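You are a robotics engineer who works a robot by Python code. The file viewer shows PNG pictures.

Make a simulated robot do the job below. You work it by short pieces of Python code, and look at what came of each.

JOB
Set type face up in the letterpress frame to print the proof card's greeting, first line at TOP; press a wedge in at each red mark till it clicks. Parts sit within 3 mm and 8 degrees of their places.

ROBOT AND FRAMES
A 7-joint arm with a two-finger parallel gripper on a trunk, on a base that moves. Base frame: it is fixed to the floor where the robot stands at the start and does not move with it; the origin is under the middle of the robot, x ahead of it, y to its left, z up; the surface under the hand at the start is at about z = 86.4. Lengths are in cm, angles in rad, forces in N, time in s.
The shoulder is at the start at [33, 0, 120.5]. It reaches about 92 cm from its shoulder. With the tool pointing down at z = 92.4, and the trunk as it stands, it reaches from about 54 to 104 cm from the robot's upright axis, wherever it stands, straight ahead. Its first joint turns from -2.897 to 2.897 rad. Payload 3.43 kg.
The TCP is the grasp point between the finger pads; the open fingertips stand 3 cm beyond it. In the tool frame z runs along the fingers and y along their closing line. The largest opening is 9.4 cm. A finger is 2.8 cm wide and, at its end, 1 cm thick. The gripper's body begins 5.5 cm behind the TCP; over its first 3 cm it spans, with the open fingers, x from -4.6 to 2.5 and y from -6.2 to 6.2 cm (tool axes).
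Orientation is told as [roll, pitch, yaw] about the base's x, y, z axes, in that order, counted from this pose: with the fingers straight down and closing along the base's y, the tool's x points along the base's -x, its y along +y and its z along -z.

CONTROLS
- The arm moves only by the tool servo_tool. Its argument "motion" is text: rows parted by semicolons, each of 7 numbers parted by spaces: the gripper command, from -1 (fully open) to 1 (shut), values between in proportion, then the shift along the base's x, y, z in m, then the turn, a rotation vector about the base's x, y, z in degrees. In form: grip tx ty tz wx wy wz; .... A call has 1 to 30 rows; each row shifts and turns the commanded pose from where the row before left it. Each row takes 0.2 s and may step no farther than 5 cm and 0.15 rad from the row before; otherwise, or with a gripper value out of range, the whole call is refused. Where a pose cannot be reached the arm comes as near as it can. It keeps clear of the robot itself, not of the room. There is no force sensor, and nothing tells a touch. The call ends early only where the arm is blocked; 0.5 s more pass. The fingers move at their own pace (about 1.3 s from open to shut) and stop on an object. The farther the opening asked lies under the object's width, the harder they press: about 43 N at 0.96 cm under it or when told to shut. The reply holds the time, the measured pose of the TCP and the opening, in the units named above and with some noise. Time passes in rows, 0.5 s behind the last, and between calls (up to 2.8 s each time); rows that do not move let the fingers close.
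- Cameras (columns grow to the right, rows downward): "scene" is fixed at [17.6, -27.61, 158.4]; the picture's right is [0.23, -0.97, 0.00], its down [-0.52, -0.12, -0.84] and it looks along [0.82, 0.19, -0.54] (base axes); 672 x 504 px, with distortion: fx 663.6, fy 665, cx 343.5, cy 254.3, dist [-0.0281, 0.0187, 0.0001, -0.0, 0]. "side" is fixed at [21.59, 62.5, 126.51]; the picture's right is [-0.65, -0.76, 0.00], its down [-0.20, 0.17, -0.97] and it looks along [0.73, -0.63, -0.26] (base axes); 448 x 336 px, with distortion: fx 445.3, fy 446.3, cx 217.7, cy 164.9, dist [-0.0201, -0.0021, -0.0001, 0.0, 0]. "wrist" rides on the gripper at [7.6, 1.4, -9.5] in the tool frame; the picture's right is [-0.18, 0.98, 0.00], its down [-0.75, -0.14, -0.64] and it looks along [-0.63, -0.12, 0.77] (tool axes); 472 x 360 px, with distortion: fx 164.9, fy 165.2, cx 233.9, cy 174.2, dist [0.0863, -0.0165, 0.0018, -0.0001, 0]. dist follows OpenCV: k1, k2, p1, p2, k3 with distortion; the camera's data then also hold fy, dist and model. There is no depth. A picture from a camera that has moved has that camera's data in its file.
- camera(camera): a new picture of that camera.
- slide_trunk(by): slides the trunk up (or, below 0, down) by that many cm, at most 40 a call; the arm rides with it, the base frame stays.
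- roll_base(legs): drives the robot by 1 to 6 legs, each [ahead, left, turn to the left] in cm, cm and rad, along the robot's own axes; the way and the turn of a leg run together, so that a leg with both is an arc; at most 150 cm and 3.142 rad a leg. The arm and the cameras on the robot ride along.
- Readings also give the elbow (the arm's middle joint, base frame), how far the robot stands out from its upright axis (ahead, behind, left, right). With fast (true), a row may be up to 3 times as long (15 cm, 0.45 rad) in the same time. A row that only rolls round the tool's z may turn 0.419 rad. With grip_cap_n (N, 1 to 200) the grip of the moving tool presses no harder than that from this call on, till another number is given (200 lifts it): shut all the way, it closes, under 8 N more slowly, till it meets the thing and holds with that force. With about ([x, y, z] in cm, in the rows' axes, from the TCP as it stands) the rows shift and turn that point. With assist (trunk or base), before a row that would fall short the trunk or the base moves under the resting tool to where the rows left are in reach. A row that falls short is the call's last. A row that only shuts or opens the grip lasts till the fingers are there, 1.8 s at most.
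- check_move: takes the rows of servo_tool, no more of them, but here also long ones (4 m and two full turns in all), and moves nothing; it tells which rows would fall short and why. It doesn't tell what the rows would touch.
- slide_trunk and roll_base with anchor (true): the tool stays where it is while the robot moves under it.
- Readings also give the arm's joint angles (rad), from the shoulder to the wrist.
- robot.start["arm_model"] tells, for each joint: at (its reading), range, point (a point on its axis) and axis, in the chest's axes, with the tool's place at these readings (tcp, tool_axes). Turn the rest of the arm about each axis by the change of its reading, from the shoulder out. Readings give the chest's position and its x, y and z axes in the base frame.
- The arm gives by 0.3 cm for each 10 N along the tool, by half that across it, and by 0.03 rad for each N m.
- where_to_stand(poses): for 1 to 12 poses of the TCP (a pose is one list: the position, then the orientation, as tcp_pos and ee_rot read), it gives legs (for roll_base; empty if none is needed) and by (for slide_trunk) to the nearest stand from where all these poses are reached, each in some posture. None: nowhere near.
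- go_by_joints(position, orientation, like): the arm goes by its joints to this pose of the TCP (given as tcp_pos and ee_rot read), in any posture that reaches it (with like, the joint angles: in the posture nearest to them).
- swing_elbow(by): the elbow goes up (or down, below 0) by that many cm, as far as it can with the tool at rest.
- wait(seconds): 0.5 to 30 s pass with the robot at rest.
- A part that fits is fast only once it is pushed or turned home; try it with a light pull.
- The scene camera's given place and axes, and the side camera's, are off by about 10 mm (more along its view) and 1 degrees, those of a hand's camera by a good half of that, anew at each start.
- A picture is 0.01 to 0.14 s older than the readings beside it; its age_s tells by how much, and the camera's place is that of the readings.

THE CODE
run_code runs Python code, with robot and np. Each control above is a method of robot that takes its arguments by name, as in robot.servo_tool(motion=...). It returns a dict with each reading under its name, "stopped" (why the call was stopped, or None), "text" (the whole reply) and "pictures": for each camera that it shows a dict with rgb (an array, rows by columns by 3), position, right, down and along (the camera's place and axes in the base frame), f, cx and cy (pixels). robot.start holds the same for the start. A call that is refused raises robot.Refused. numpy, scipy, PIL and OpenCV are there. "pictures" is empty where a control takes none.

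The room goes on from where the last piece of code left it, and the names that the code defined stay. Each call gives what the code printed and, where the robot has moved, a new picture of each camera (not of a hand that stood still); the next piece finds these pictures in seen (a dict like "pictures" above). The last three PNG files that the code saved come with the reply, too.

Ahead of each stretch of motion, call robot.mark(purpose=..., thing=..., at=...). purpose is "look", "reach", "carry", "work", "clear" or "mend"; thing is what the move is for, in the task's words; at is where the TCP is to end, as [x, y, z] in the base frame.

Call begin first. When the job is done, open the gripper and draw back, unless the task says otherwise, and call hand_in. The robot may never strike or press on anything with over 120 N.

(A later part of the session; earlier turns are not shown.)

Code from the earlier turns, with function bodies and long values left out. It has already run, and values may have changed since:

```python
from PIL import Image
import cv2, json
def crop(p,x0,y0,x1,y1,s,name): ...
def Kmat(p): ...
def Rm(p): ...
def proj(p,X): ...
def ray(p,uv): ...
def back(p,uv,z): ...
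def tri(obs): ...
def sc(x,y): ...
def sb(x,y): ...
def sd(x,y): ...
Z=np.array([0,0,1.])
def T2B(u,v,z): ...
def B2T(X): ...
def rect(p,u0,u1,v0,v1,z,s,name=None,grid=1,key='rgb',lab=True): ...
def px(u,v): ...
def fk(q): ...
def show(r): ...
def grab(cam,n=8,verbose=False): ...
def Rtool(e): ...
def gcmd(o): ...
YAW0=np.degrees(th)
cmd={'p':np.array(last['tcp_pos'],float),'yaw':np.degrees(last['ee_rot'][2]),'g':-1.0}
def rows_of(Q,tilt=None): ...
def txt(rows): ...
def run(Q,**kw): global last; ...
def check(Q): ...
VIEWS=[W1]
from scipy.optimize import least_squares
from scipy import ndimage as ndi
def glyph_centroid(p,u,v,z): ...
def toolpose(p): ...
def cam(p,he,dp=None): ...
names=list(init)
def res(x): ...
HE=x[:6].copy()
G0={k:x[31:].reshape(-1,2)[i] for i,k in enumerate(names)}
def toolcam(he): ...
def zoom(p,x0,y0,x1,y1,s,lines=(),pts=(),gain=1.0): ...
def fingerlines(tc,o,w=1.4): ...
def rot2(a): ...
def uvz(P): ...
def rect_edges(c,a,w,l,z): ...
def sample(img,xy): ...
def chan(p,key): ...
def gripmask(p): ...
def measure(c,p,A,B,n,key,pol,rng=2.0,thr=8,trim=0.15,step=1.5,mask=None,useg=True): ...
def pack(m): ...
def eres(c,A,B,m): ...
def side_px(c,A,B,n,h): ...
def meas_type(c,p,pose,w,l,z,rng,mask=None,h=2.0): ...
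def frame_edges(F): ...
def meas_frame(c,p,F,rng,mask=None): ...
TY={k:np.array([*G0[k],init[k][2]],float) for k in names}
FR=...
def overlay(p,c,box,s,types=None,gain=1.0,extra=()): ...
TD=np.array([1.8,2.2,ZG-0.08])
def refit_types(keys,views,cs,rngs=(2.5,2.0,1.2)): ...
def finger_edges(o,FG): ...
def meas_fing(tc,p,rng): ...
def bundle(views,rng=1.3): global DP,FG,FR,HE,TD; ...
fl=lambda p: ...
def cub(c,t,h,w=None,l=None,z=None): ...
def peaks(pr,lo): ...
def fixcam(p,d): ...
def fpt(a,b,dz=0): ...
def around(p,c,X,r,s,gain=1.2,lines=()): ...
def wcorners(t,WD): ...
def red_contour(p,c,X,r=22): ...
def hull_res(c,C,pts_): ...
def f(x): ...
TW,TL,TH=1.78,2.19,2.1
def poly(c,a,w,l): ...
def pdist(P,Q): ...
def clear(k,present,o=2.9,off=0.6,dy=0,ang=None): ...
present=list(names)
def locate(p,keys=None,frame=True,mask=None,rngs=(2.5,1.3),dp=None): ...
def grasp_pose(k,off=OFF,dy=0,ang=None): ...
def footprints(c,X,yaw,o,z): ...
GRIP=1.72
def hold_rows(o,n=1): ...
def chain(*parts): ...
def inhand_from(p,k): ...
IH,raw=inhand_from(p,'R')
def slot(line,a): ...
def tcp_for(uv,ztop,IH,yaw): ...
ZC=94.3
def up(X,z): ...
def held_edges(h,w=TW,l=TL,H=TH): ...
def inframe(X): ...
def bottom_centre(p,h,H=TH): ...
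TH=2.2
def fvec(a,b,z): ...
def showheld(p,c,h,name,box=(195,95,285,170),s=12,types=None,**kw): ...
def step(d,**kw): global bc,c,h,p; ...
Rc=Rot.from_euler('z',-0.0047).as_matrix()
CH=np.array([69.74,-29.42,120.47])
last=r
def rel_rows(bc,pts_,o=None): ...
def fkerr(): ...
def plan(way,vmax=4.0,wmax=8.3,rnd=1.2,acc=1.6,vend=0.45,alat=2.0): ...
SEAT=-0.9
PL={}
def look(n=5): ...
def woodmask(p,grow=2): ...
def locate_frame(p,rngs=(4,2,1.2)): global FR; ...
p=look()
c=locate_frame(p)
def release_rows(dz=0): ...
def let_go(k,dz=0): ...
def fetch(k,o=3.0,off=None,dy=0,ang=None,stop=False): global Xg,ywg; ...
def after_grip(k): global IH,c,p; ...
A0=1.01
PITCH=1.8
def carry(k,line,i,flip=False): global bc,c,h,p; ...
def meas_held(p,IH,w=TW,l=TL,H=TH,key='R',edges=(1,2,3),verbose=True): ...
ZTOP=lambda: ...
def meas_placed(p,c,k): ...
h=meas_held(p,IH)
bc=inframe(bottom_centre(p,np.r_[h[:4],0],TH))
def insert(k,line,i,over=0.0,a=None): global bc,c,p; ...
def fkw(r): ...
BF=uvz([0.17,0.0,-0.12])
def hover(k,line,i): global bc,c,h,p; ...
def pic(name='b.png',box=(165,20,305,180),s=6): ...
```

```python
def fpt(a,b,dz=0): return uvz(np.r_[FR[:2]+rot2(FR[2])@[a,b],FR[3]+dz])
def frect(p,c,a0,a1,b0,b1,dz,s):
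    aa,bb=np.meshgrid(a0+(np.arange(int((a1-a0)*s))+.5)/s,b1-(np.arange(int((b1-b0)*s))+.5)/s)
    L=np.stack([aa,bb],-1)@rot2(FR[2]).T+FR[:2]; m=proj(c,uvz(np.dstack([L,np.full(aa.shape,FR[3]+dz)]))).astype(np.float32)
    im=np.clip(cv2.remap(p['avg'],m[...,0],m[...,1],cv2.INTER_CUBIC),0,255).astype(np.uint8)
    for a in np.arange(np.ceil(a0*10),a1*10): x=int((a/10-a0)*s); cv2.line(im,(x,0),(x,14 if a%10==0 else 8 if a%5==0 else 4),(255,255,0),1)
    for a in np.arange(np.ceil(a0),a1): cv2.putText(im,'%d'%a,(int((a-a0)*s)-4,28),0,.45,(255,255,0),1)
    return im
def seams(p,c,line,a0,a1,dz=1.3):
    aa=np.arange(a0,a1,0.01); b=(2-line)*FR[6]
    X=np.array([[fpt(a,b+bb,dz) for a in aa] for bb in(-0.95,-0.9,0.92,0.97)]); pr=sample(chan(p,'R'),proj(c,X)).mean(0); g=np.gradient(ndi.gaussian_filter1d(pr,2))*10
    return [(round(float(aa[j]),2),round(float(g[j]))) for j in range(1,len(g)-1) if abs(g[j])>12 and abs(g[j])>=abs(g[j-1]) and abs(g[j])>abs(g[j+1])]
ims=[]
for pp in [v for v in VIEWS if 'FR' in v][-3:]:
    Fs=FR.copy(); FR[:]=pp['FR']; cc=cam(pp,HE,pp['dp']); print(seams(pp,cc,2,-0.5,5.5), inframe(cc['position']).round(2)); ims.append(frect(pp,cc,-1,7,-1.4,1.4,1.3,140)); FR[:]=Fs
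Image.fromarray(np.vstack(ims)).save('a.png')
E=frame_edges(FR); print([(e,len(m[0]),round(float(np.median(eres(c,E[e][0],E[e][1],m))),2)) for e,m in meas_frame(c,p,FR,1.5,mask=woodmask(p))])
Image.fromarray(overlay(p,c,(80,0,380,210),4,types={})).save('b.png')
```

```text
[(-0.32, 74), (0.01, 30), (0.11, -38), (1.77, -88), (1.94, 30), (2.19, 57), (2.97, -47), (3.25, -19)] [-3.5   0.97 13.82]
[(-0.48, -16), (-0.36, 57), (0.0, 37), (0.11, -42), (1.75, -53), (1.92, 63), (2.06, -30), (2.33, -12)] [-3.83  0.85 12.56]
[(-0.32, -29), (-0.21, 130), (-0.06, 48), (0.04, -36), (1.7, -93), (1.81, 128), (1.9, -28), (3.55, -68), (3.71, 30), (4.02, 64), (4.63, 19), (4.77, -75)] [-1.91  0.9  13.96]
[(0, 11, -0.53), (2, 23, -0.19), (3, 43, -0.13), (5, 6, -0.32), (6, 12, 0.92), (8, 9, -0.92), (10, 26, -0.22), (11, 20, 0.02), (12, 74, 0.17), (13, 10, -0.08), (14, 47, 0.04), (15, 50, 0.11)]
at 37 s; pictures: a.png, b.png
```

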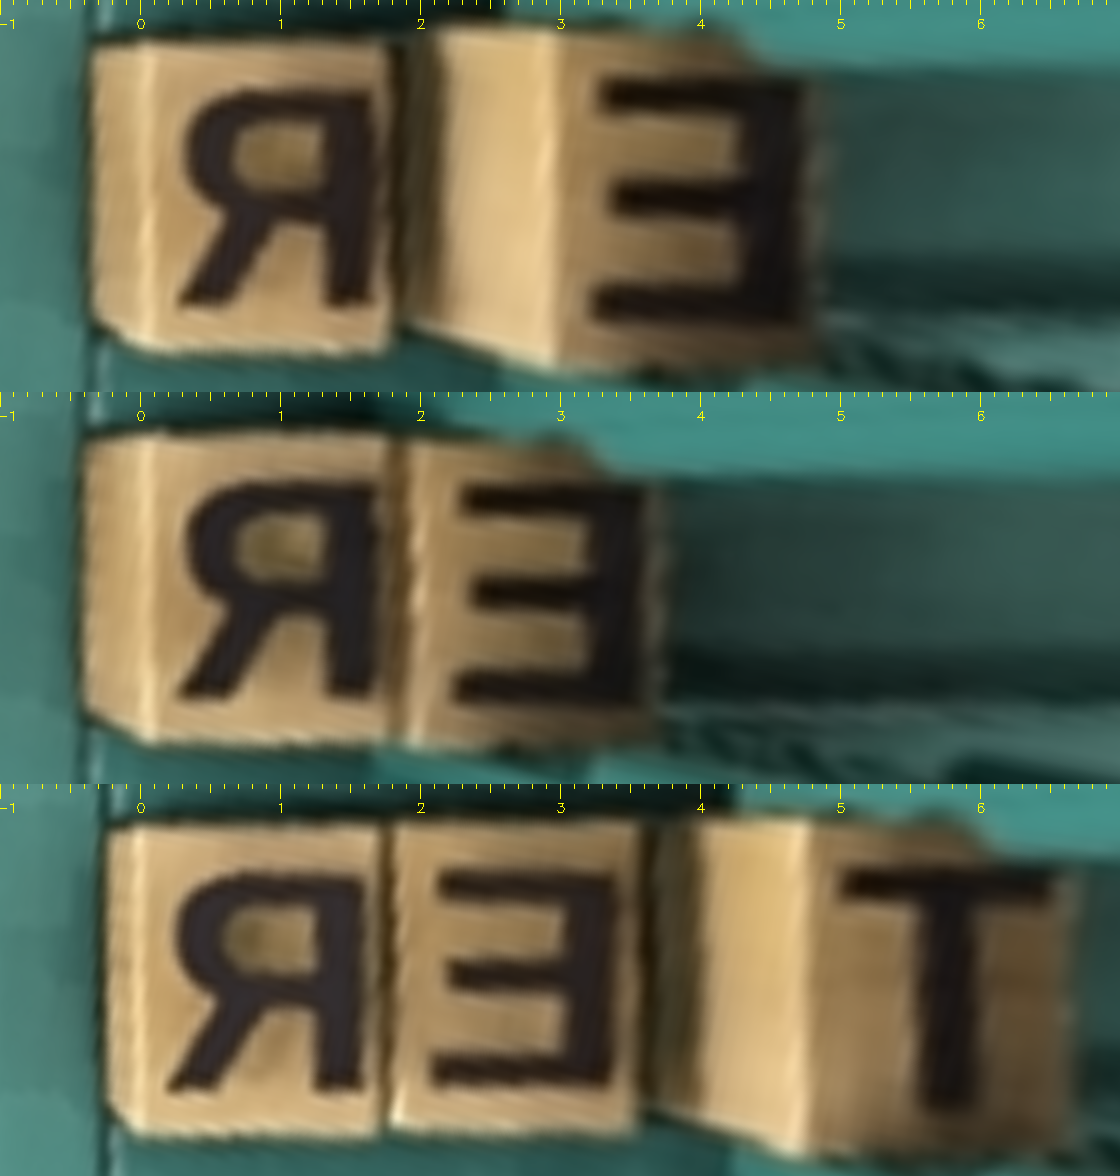

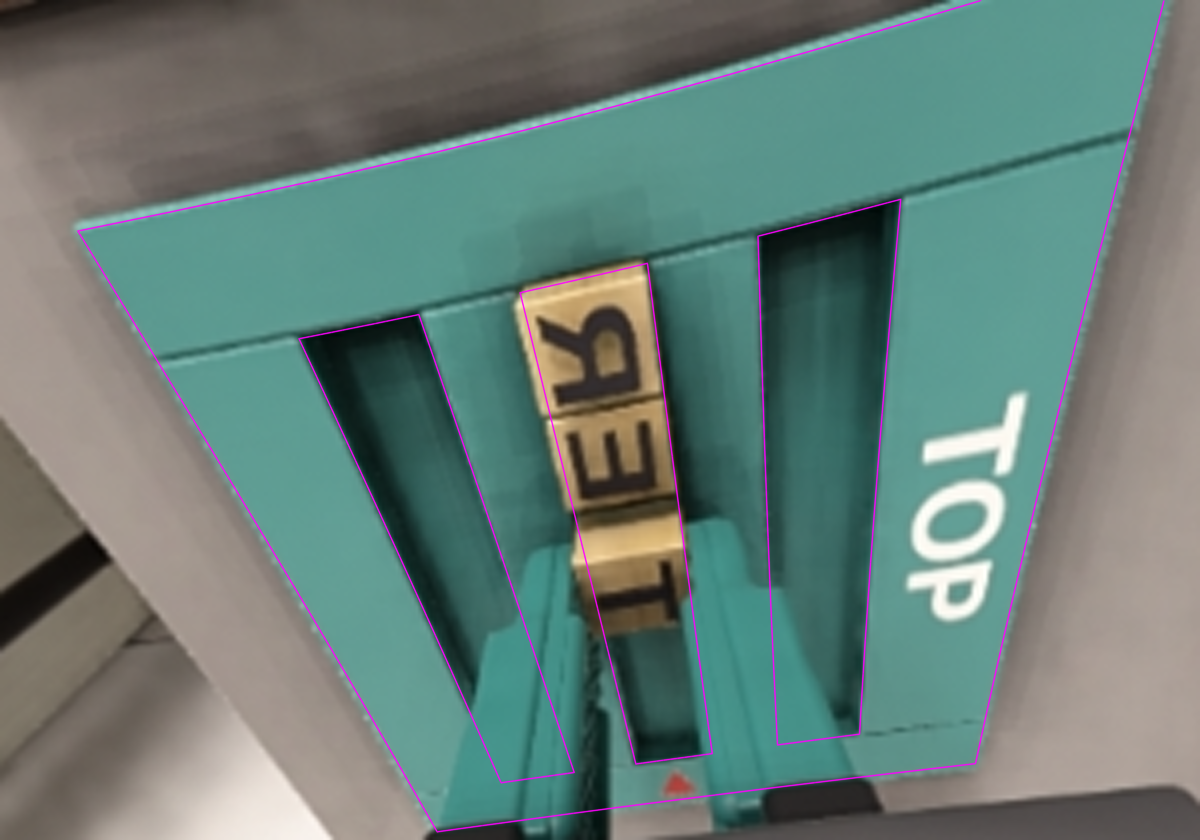

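```python
FR[7]=2.06; PITCH=1.79; BT=uvz([0.03,0.06,-0.18])
c=locate_frame(p); bc=inframe(bottom_centre(p,np.r_[h[:4],0],TH)); print(bc)
def insert(k,line,i,over=0.03,a=None):
    global p,c,bc
    a=(A0+PITCH*i if a is None else a); b=(2-line)*FR[6]; sg=1 if bc[1]>b else -1; e0=fkerr()
    pts_=[(a+0.25,b+sg*0.10,0.08),(a+0.22,b+sg*0.03,-0.08),(a+0.22,b-sg*0.05,-0.19),(a+0.2,b-sg*0.11,-0.3),(a+0.15,b,-0.58),(a+0.03,b,-0.76),(a-over,b,-0.8),(a-over,b,SEAT+0.02)]
    run(rel_rows(bc,pts_)); p=look(); c=locate_frame(p); bc=inframe(bottom_centre(p,np.r_[h[:4],0],TH))
    print(' fk change',(fkerr()-e0).round(2),'seated: off by',(bc-[a,b,SEAT]).round(2)); PL[k]=(line,i)
    return bc-[a,b,SEAT]
d=insert('T',2,2); pic('a.png')
for off in(0.7,0.8,0.9): print(off,clear('S',present,2.8,off),clear('S',present,2.7,off,-0.05))
assert abs(d[2])<0.15 and d[0]<0.15
let_go('T',-max(d[2],0)); fetch('S',2.75,off=0.8,stop=True)
p=look(); c=locate(p,frame=False)
def showpick(name,o): Image.fromarray(overlay(p,c,(170,70,310,180),8,types={k:TY[k] for k in present},extra=footprints(c,p['true'],np.degrees(p['eul'][2]),o,TD[2]),gain=1.3)).save(name)
showpick('b.png',last['opening'])
```

```text
frame [90.25 62.21  0.52] moved [ 0.08  0.   -0.01] n 318 med 0.25 edges [2, 3, 5, 6, 10, 11, 12, 13, 14, 15] dz 0.09 true-cmd [ 0.1   0.04 -0.17] rp [ 0.0016 -0.0037] yaw to frame -0.17
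[4.96088879 0.03290299 0.29768864]
t 38.4 rows 8 uvz [95.16 62.34 91.31] err [ 0.05  0.12 -0.  ] rp [0.002, -0.003] eyaw -0.11 open 2.11 q [0.337, 1.55, -1.789, 1.585, -1.597, 1.353, -1.257]
 frame [90.12 62.2   0.37] moved [-0.13 -0.01 -0.16] n 250 med 0.25 edges [0, 2, 3, 5, 6, 8, 10, 11, 14, 15] dz 0.05 true-cmd [ 0.05 -0.03 -0.11] rp [ 0.0006 -0.0026] yaw to frame -0.03
 fk change [-0.05 -0.07  0.11] seated: off by [ 0.05 -0.05  0.08]
0.7 [(0.2, 'L'), (2.5, 'Y1')] [(0.3, 'L'), (2.5, 'Y1')]
0.8 [(0.2, 'L'), (2.57, 'egg')] [(0.3, 'L'), (2.57, 'egg')]
0.9 [(0.2, 'L'), (2.47, 'egg')] [(0.3, 'L'), (2.47, 'egg')]
t 39.3 rows 2 uvz [95.23 62.33 91.14] err [ 0.11  0.12 -0.09] rp [0.003, 0.002] eyaw -0.11 open 2.81 q [0.34, 1.546, -1.791, 1.585, -1.6, 1.349, -1.258]
t 42.2 rows 13 uvz [68.18 55.54 92.02] err [-0.06 -0.   -0.05] rp [-0.004, 0.002] eyaw 0.06 open 2.81 q [-0.079, 1.553, -1.777, 2.007, -1.672, 1.393, -0.422]
 n 539 med 0.30 | minus cmd: seen [-0.08 -0.04 -0.05] cam [-0.11  0.02  0.  ] read [-0.06 -0.   -0.05] rp [-0.0054  0.0017] dyaw -0.09
at 42 s; pictures: scene, wrist, side, a.png, b.png
```

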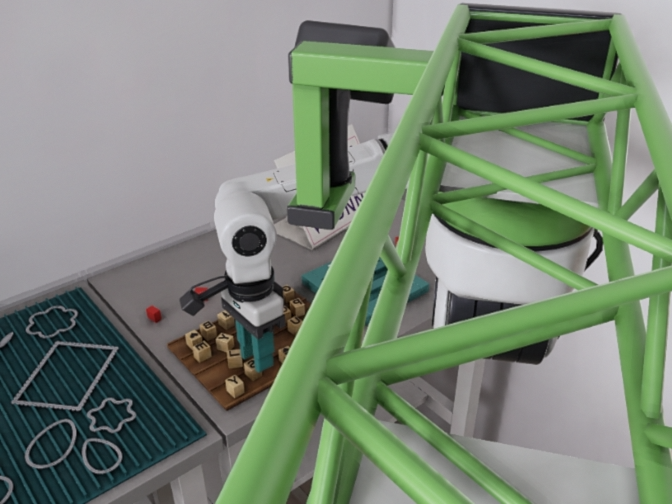

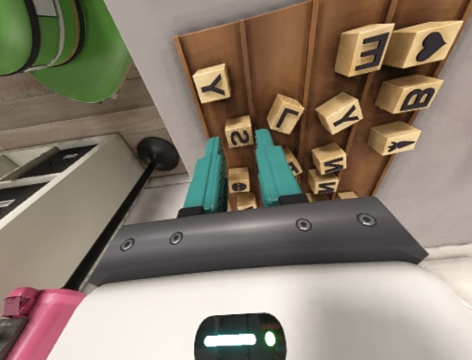

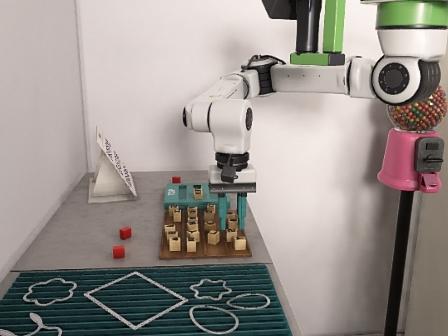

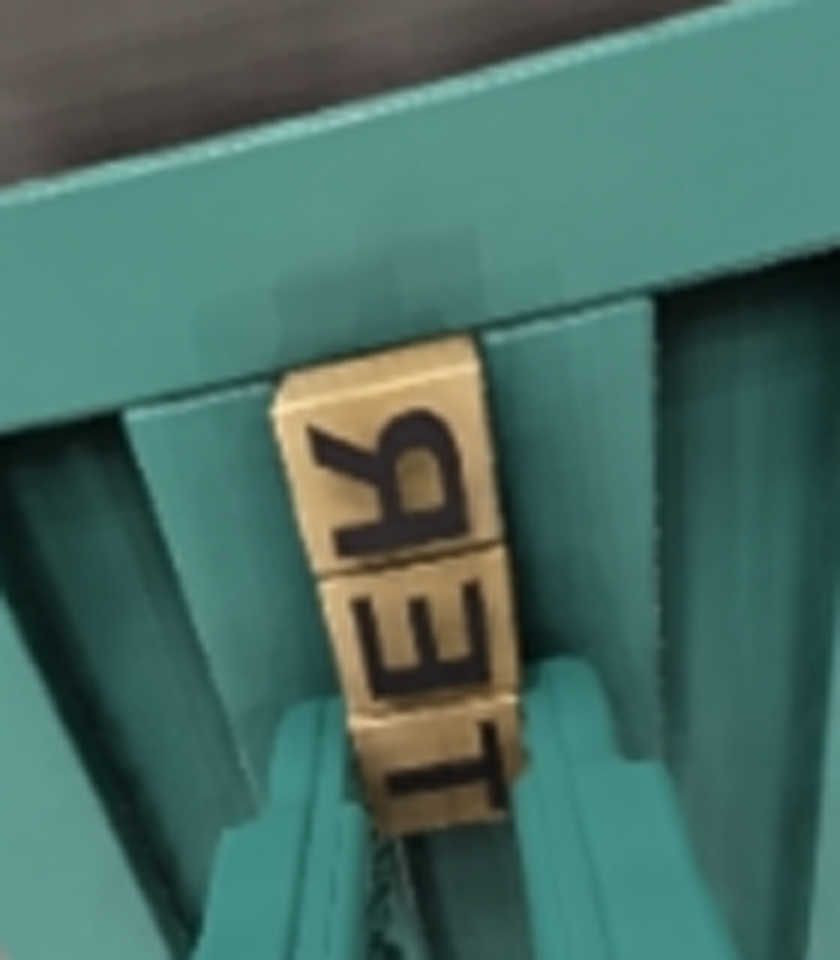

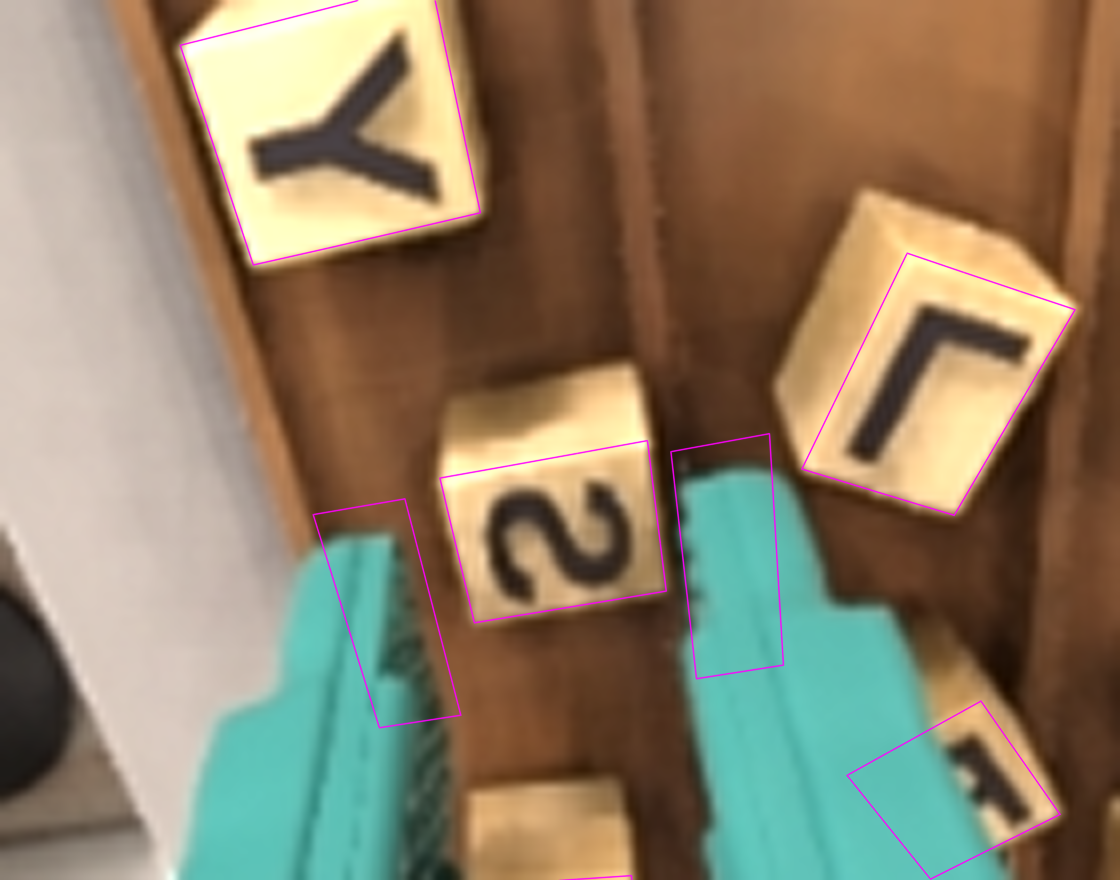

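```python
FR[7]=1.94; PITCH=1.8
def go_grip(k,dy=0):
    X=Xg+uvz([*(rot2(ywg-YAW0)@[0,dy]),0])-(p['true']-cmd['p'])+0.04*Z
    run(chain(lambda:plan([(X,None,None)],acc=1.0),lambda:hold_rows(GRIP))); after_grip(k)
go_grip('S',-0.04); carry('S',2,3); pic()
```

```text
t 44.0 rows 5 uvz [68.53 55.54 90.46] err [ 0.17 -0.06 -0.02] rp [-0.004, 0.005] eyaw -0.06 open 2.11 q [-0.077, 1.529, -1.808, 1.991, -1.703, 1.372, -0.431]
 n 397 med 0.26 | minus cmd: seen [ 0.06  0.02 -0.26] cam [ 0.15  0.16 -0.22] read [ 0.17 -0.06 -0.02] rp [-0.0032  0.0061] dyaw -0.09
 in hand [ 0.93 -0.01  1.88] fk-seen [0.07 0.04 0.22]
t 47.1 rows 14 uvz [97.84 62.33 92.18] err [ 0.15  0.08 -0.05] rp [0.003, 0.0] eyaw -0.06 open 2.11 q [0.365, 1.574, -1.782, 1.545, -1.564, 1.358, -1.332]
 frame [90.15 62.23  0.4 ] moved [0.03 0.03 0.03] n 353 med 0.27 edges [0, 2, 3, 5, 6, 8, 10, 11, 12, 13, 14, 15] dz -0.03 true-cmd [ 0.1  -0.05 -0.15] rp [ 0.0017 -0.0021] yaw to frame -0.06
 held [ 8.160e-01 -1.800e-02  1.884e+00 -2.510e-01  1.000e-03  1.370e-01] expected x 0.88 [(1, 7), (2, 7), (3, 26)]
 bottom to place [ 0.424 -0.094  0.316]
 neighbour T [ 4.472 -0.028 -0.007] nominal 4.49 [(1, 14, -0.13), (2, 12, -0.12), (3, 12, -0.1)]
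at 47 s; pictures: scene, wrist, side, b.png
```

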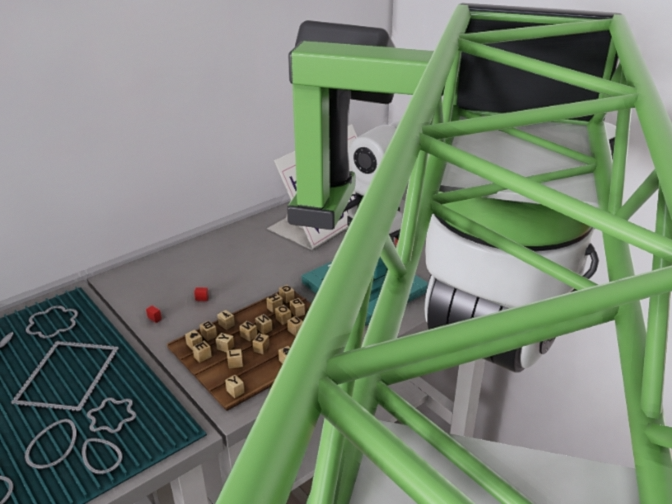

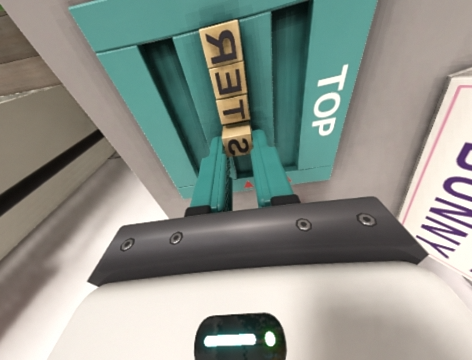

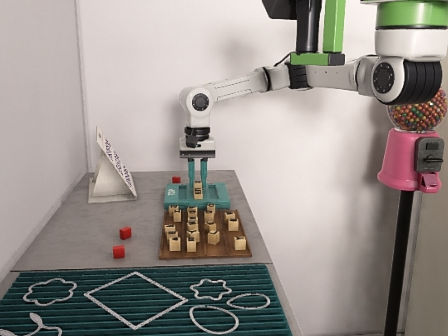

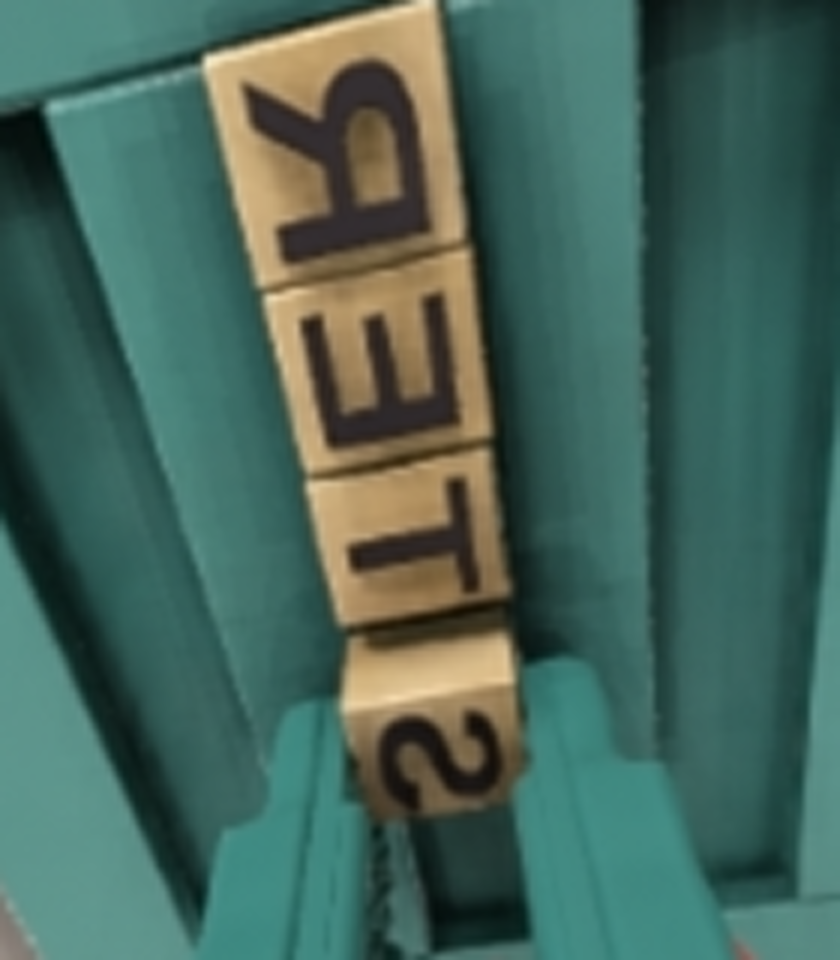

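```python
def seat(k,line,i,over=0.02):
    d=insert(k,line,i,over); pic('a.png')
    assert abs(d[2])<0.16 and d[0]<0.17, d
    let_go(k,-float(np.clip(d[2],0,0.1)) if d[2]>0.04 else 0)
seat('S',2,3); print(clear('A',present,3.1,0.7))
fetch('A',3.2,ang=TY['A'][2]-360); after_grip('A'); pic('c.png'); carry('A',2,4); pic()
```

```text
t 49.0 rows 8 uvz [97.28 62.33 91.06] err [ 0.03 -0.01  0.03] rp [0.006, 0.0] eyaw -0.12 open 2.11 q [0.36, 1.559, -1.794, 1.548, -1.58, 1.342, -1.318]
 frame [90.2  62.24  0.32] moved [ 0.05  0.   -0.08] n 382 med 0.25 edges [0, 2, 3, 5, 6, 8, 10, 11, 12, 13, 14, 15] dz -0.06 true-cmd [ 0.13 -0.12 -0.05] rp [ 0.0042 -0.0004] yaw to frame -0.10
 fk change [ 0.03 -0.07  0.14] seated: off by [-0.05 -0.06  0.13]
t 49.8 rows 2 uvz [97.33 62.33 91.02] err [ 0.08 -0.01  0.09] rp [0.001, 0.0] eyaw -0.12 open 2.81 q [0.358, 1.559, -1.796, 1.543, -1.578, 1.346, -1.319]
[(1.43, 'egg'), (1.13, 'U')]
t 56.4 rows 29 uvz [76.96 55.02 90.53] err [ 0.24  0.06 -0.04] rp [-0.002, -0.005] eyaw 0.01 open 2.1 q [0.176, 1.48, -1.782, 2.023, -1.745, 1.419, 2.433]
 n 346 med 0.19 | minus cmd: seen [ 0.49 -0.1  -0.15] cam [ 0.43 -0.04  0.02] read [ 0.24  0.06 -0.04] rp [-0.0013 -0.002 ] dyaw -0.03
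 in hand [ 0.26 -0.19  2.08] fk-seen [-0.22  0.05  0.26]
t 62.5 rows 28 uvz [99.05 62.35 92.29] err [ 0.15  0.06 -0.14] rp [0.002, 0.002] eyaw -0.36 open 2.1 q [0.379, 1.555, -1.763, 1.517, -1.576, 1.375, -1.365]
 frame [90.26 62.25  0.37] moved [0.05 0.02 0.05] n 384 med 0.24 edges [1, 2, 3, 5, 8, 10, 11, 13, 14, 15] dz -0.12 true-cmd [ 0.17 -0.06 -0.3 ] rp [ 0.0028 -0.0003] yaw to frame -0.31
 held [ 0.19  -0.014  2.087 -0.058 -0.003  0.054] expected x 0.21 [(1, 7), (2, 7), (3, 25)]
 bottom to place [ 0.418 -0.082  0.171]
 neighbour S [ 6.154  0.03  -0.555] nominal 6.29 [(1, 13, -0.14), (2, 11, -0.16), (3, 12, -0.16)]
at 62 s; pictures: scene, wrist, side, a.png, c.png, b.png
```

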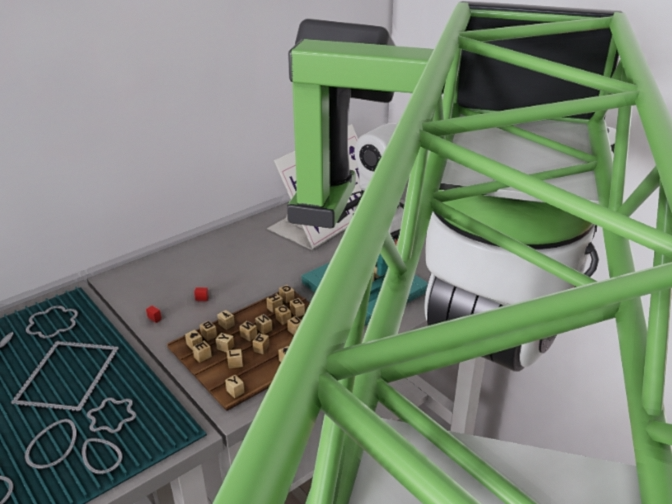

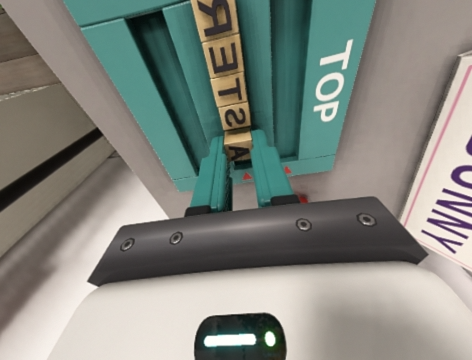

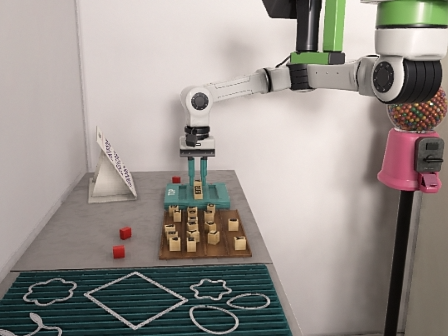

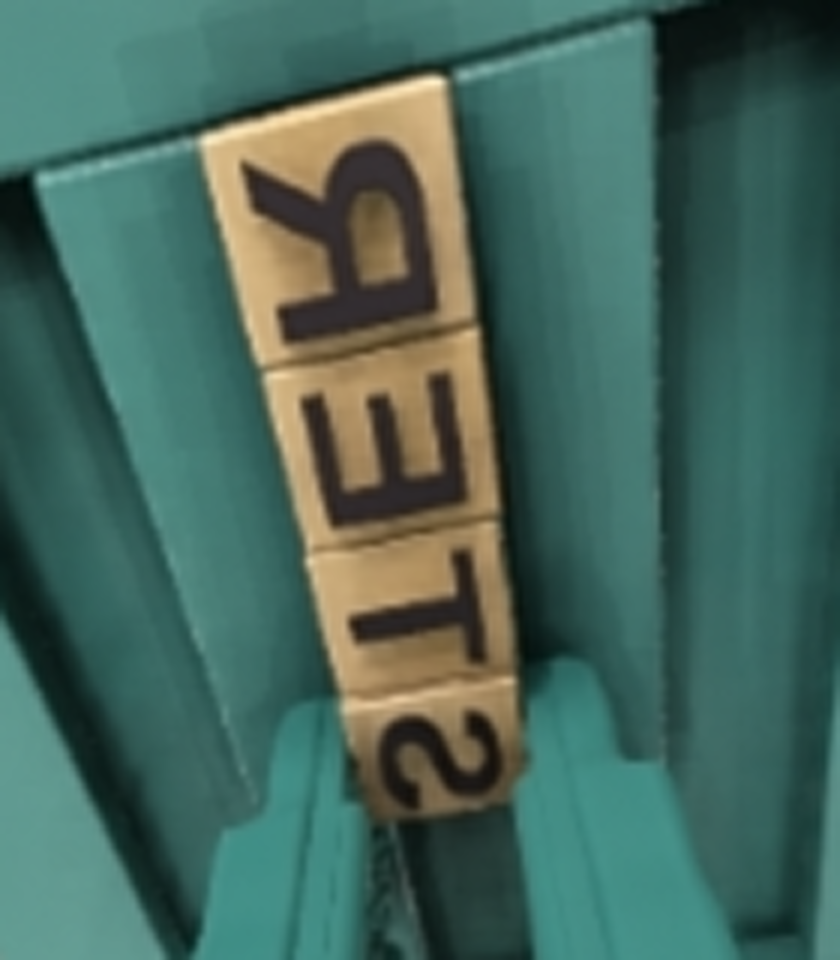

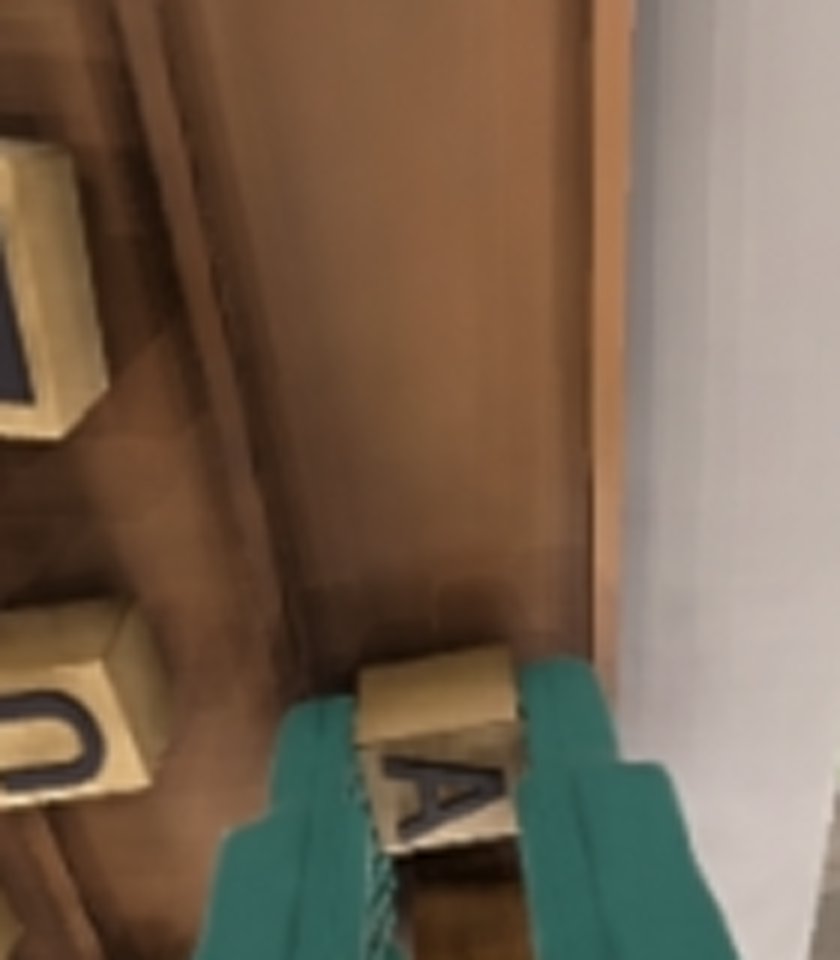

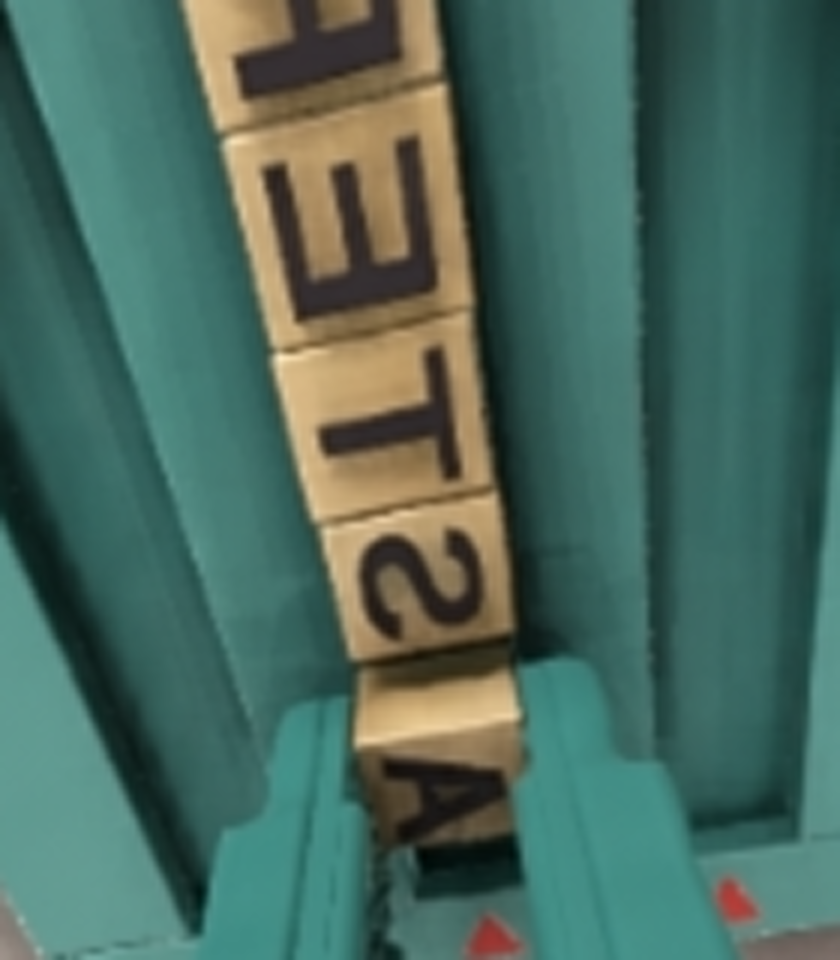

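```python
PITCH=1.785; OFF=0.8
def seat(k,line,i,over=0.02,a=None):
    d=insert(k,line,i,over,a); pic('a.png')
    assert abs(d[2])<0.17 and d[0]<0.2, d
    let_go(k,-float(np.clip(d[2],0,0.1)) if d[2]>0.04 else 0)
seat('A',2,4,0,8.33)
for off in(0.5,0.6,0.7,0.8): print(off,clear('E2',present,2.8,off),clear('E2',present,2.8,off,0.0))
```

```text
t 64.3 rows 8 uvz [98.61 62.43 91.24] err [ 0.01  0.07 -0.13] rp [0.005, 0.003] eyaw -0.30 open 2.1 q [0.374, 1.541, -1.775, 1.518, -1.59, 1.361, -1.354]
 frame [90.25 62.25  0.29] moved [-0.   -0.01 -0.08] n 390 med 0.23 edges [2, 3, 5, 8, 10, 11, 13, 14, 15] dz -0.14 true-cmd [ 0.12 -0.13 -0.28] rp [ 0.0036 -0.0003] yaw to frame -0.33
 fk change [-0.05 -0.07  0.03] seated: off by [-0.05 -0.05  0.03]
t 65.1 rows 1 uvz [98.5  62.28 91.25] err [-0.1  -0.09 -0.12] rp [0.005, 0.0] eyaw 0.10 open 2.81 q [0.375, 1.541, -1.775, 1.522, -1.59, 1.361, -1.363]
0.5 [(1.01, 'heart'), (0.27, 'heart')] [(1.01, 'heart'), (0.27, 'heart')]
0.6 [(0.99, 'heart'), (0.17, 'heart')] [(0.99, 'heart'), (0.17, 'heart')]
0.7 [(0.97, 'heart'), (0.08, 'heart')] [(0.97, 'heart'), (0.08, 'heart')]
0.8 [(0.97, 'heart'), (0.05, 'heart')] [(0.97, 'heart'), (0.05, 'heart')]
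at 65 s; pictures: scene, wrist, side, a.png
```

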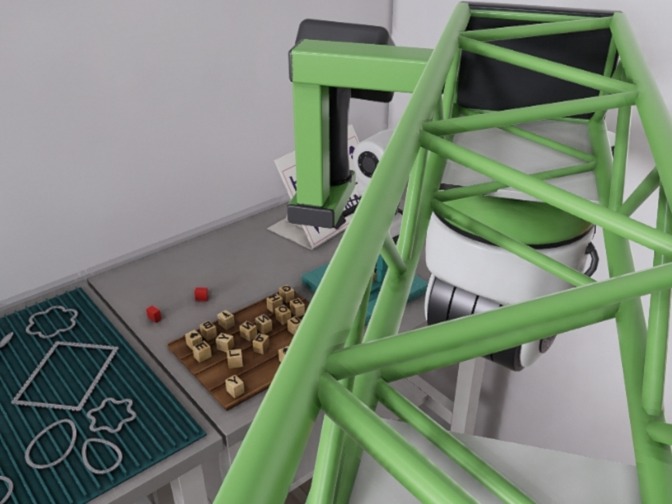

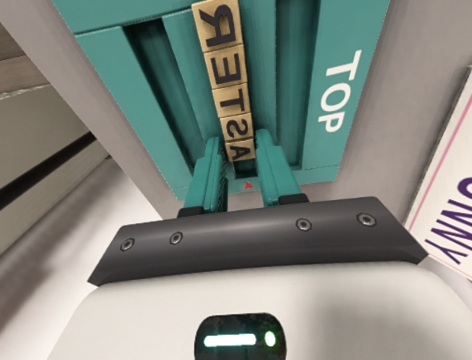

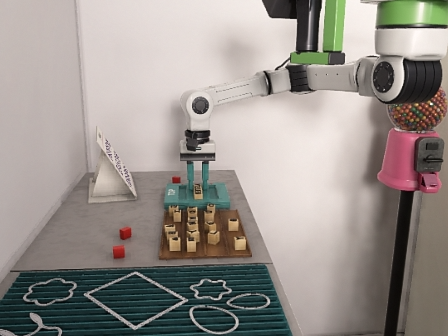

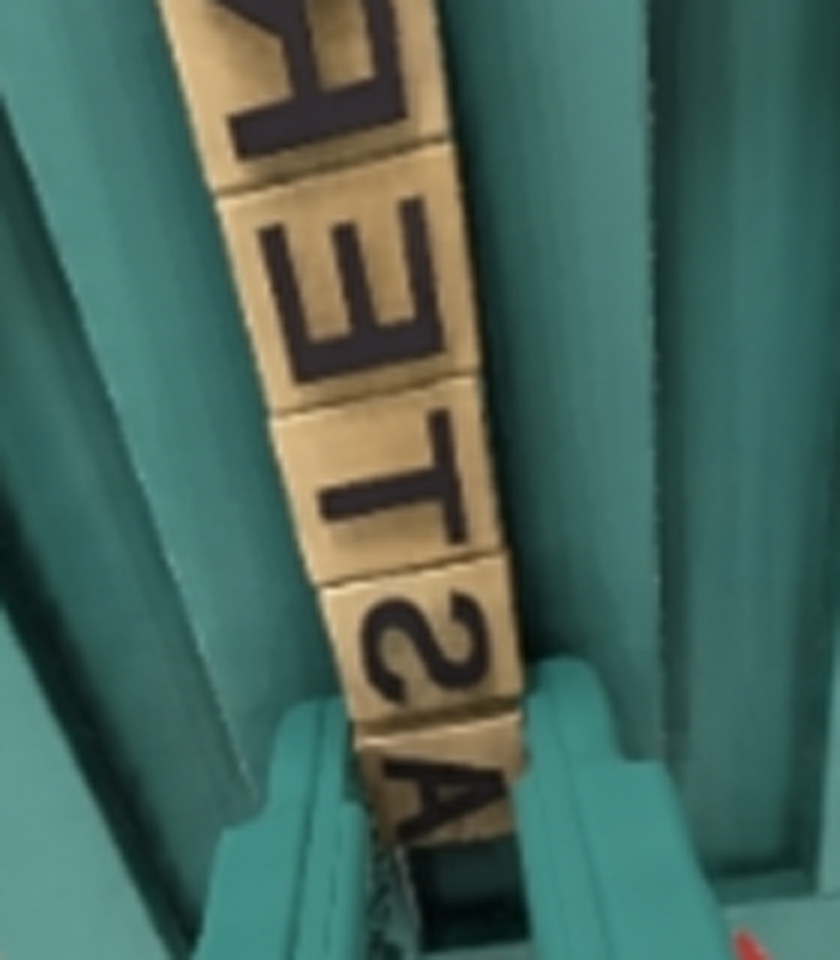

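```python
print(clear('E2',present,3.0,0.6))
fetch('E2',3.0,off=0.6,stop=True)
p=look(); c=locate(p,frame=False)
for j in('E2','heart','Y2'):
    t_=TY[j].copy(); refit_types([j],[p],[c],(1.5,1.2)); print(j,(TY[j]-t_).round(2))
showpick('b.png',last['opening'])
```

```text
[(1.09, 'heart'), (0.2, 'Y2')]
t 68.9 rows 17 uvz [63.47 64.77 91.95] err [ 0.12  0.03 -0.12] rp [-0.003, -0.001] eyaw -0.25 open 2.9 q [-0.298, 1.522, -1.752, 1.646, -1.637, 1.395, -2.14]
 n 483 med 0.32 | minus cmd: seen [ 0.21 -0.1  -0.25] cam [ 0.09 -0.02 -0.15] read [ 0.12  0.03 -0.12] rp [ 0.     -0.0001] dyaw -0.23
E2 [ 0.03 -0.03 -0.11]
heart [0.05 0.05 0.57]
Y2 [ 0.03  0.02 -0.57]
at 69 s; pictures: scene, wrist, side, b.png
```

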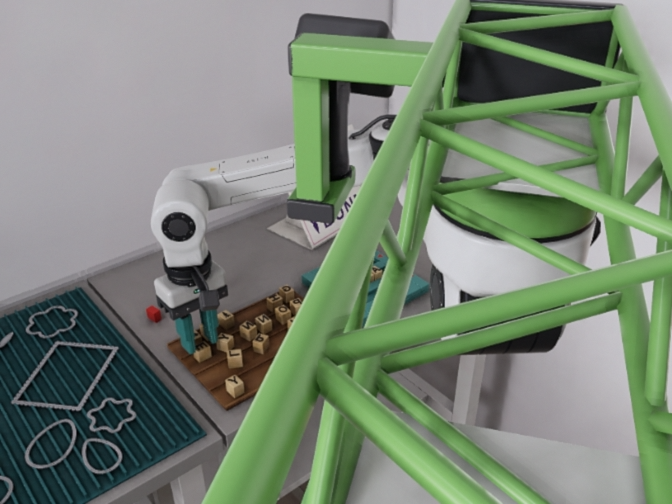

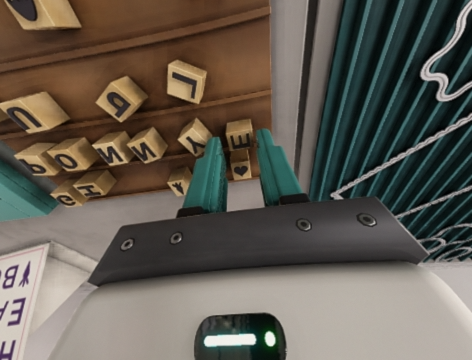

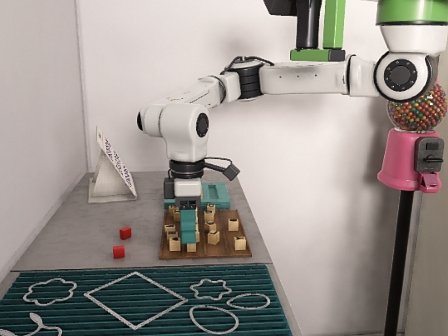

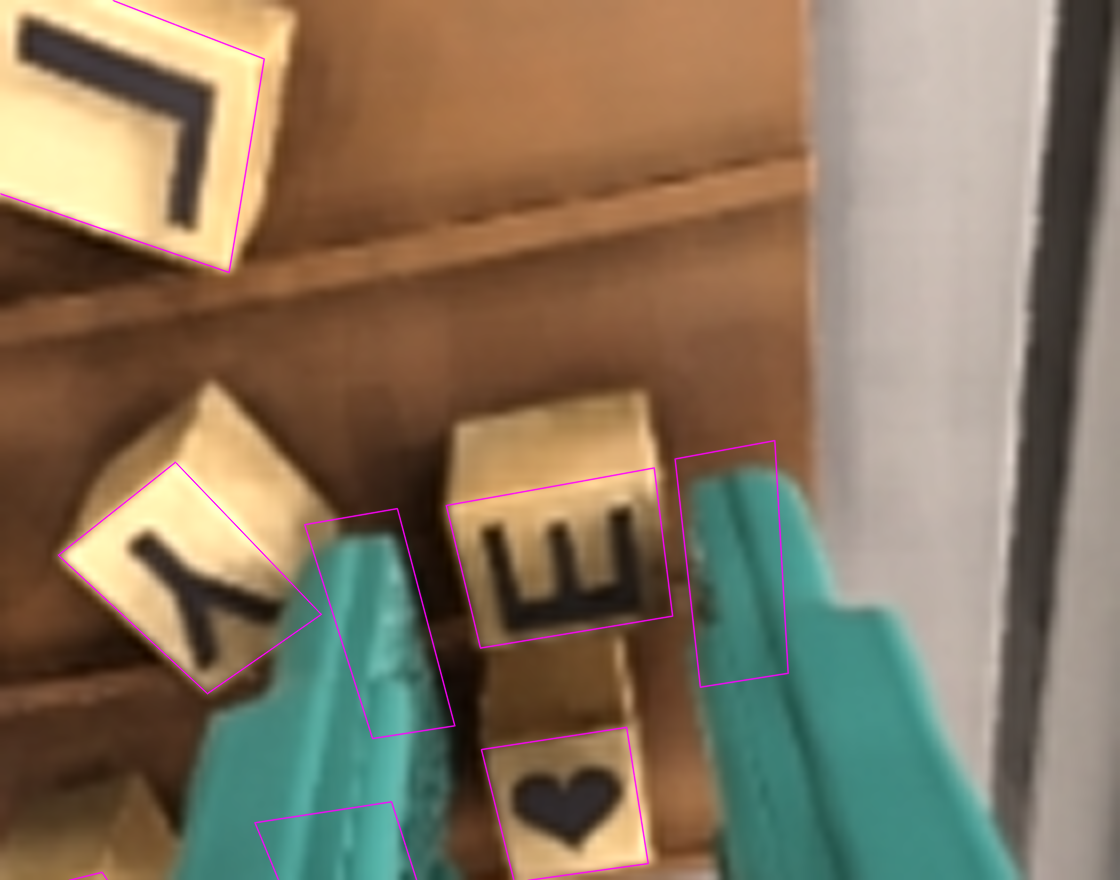

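```python
Xg,ywg=grasp_pose('E2',0.62)
def carry(k,line,i,extra=0):
    global p,c,h,bc
    yp=YAW0+FR[2]; a=A0+PITCH*i; b=(2-line)*FR[6]
    Xh=tcp_for(slot(line,a+0.4+extra),FR[3]+0.4+TH,IH,yp)-BF
    robot.mark(purpose='carry',thing='type '+k.rstrip('12'),at=tcp_for(slot(line,a),FR[3]+SEAT+TH,IH,yp).round(1).tolist())
    run(plan([(up(cmd['p'],ZC),None,None),(up(Xh,ZC+0.5),yp,None),(Xh,yp,None)]))
    present.remove(k); hover(k,line,i)
BF=uvz([0.13,-0.04,-0.17])
go_grip('E2',0.04); pic('a.png'); carry('E2',2,5,0.15); pic()
print(seams(p,c,2,0,11))
```

```text
t 70.5 rows 4 uvz [63.21 64.9  90.63] err [ 0.05  0.01 -0.05] rp [-0.002, 0.0] eyaw 0.20 open 2.11 q [-0.309, 1.504, -1.768, 1.632, -1.653, 1.379, -2.149]
 n 233 med 0.68 | minus cmd: seen [ 0.04 -0.24 -0.04] cam [ 0.1  -0.05  0.08] read [ 0.05  0.01 -0.05] rp [-0.0142 -0.0086] dyaw 0.73
 in hand [ 0.51 -0.17  2.3 ] fk-seen [-0.02  0.23  0.05]
t 74.5 rows 18 uvz [101.29  62.35  92.53] err [ 0.16  0.01 -0.22] rp [0.002, 0.001] eyaw 0.07 open 2.1 q [0.394, 1.557, -1.765, 1.468, -1.564, 1.374, -1.436]
 frame [90.27 62.28  0.33] moved [0.02 0.03 0.04] n 410 med 0.23 edges [1, 2, 3, 10, 11, 13, 14, 15] dz -0.01 true-cmd [ 0.2  -0.12 -0.39] rp [0.0017 0.0016] yaw to frame 0.02
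 held [ 4.090e-01 -1.800e-02  2.304e+00 -6.100e-02 -1.000e-03  1.270e-01] expected x 0.46 [(1, 7), (2, 7), (3, 25)]
 bottom to place [ 0.693 -0.129  0.18 ]
 neighbour A [ 8.179 -0.025  0.093] nominal 8.03 [(1, 13, -0.16), (2, 12, -0.28), (3, 12, -0.24)]
[(0.79, -13), (1.86, 34), (3.46, -92), (3.53, 124), (3.61, -32), (5.25, -94), (5.34, 124), (5.43, -22), (7.07, -90), (7.33, 107), (7.45, -20), (9.07, -91), (9.24, 28), (9.56, 45), (10.3, -71), (10.54, -34)]
at 75 s; pictures: scene, wrist, side, a.png, b.png
```

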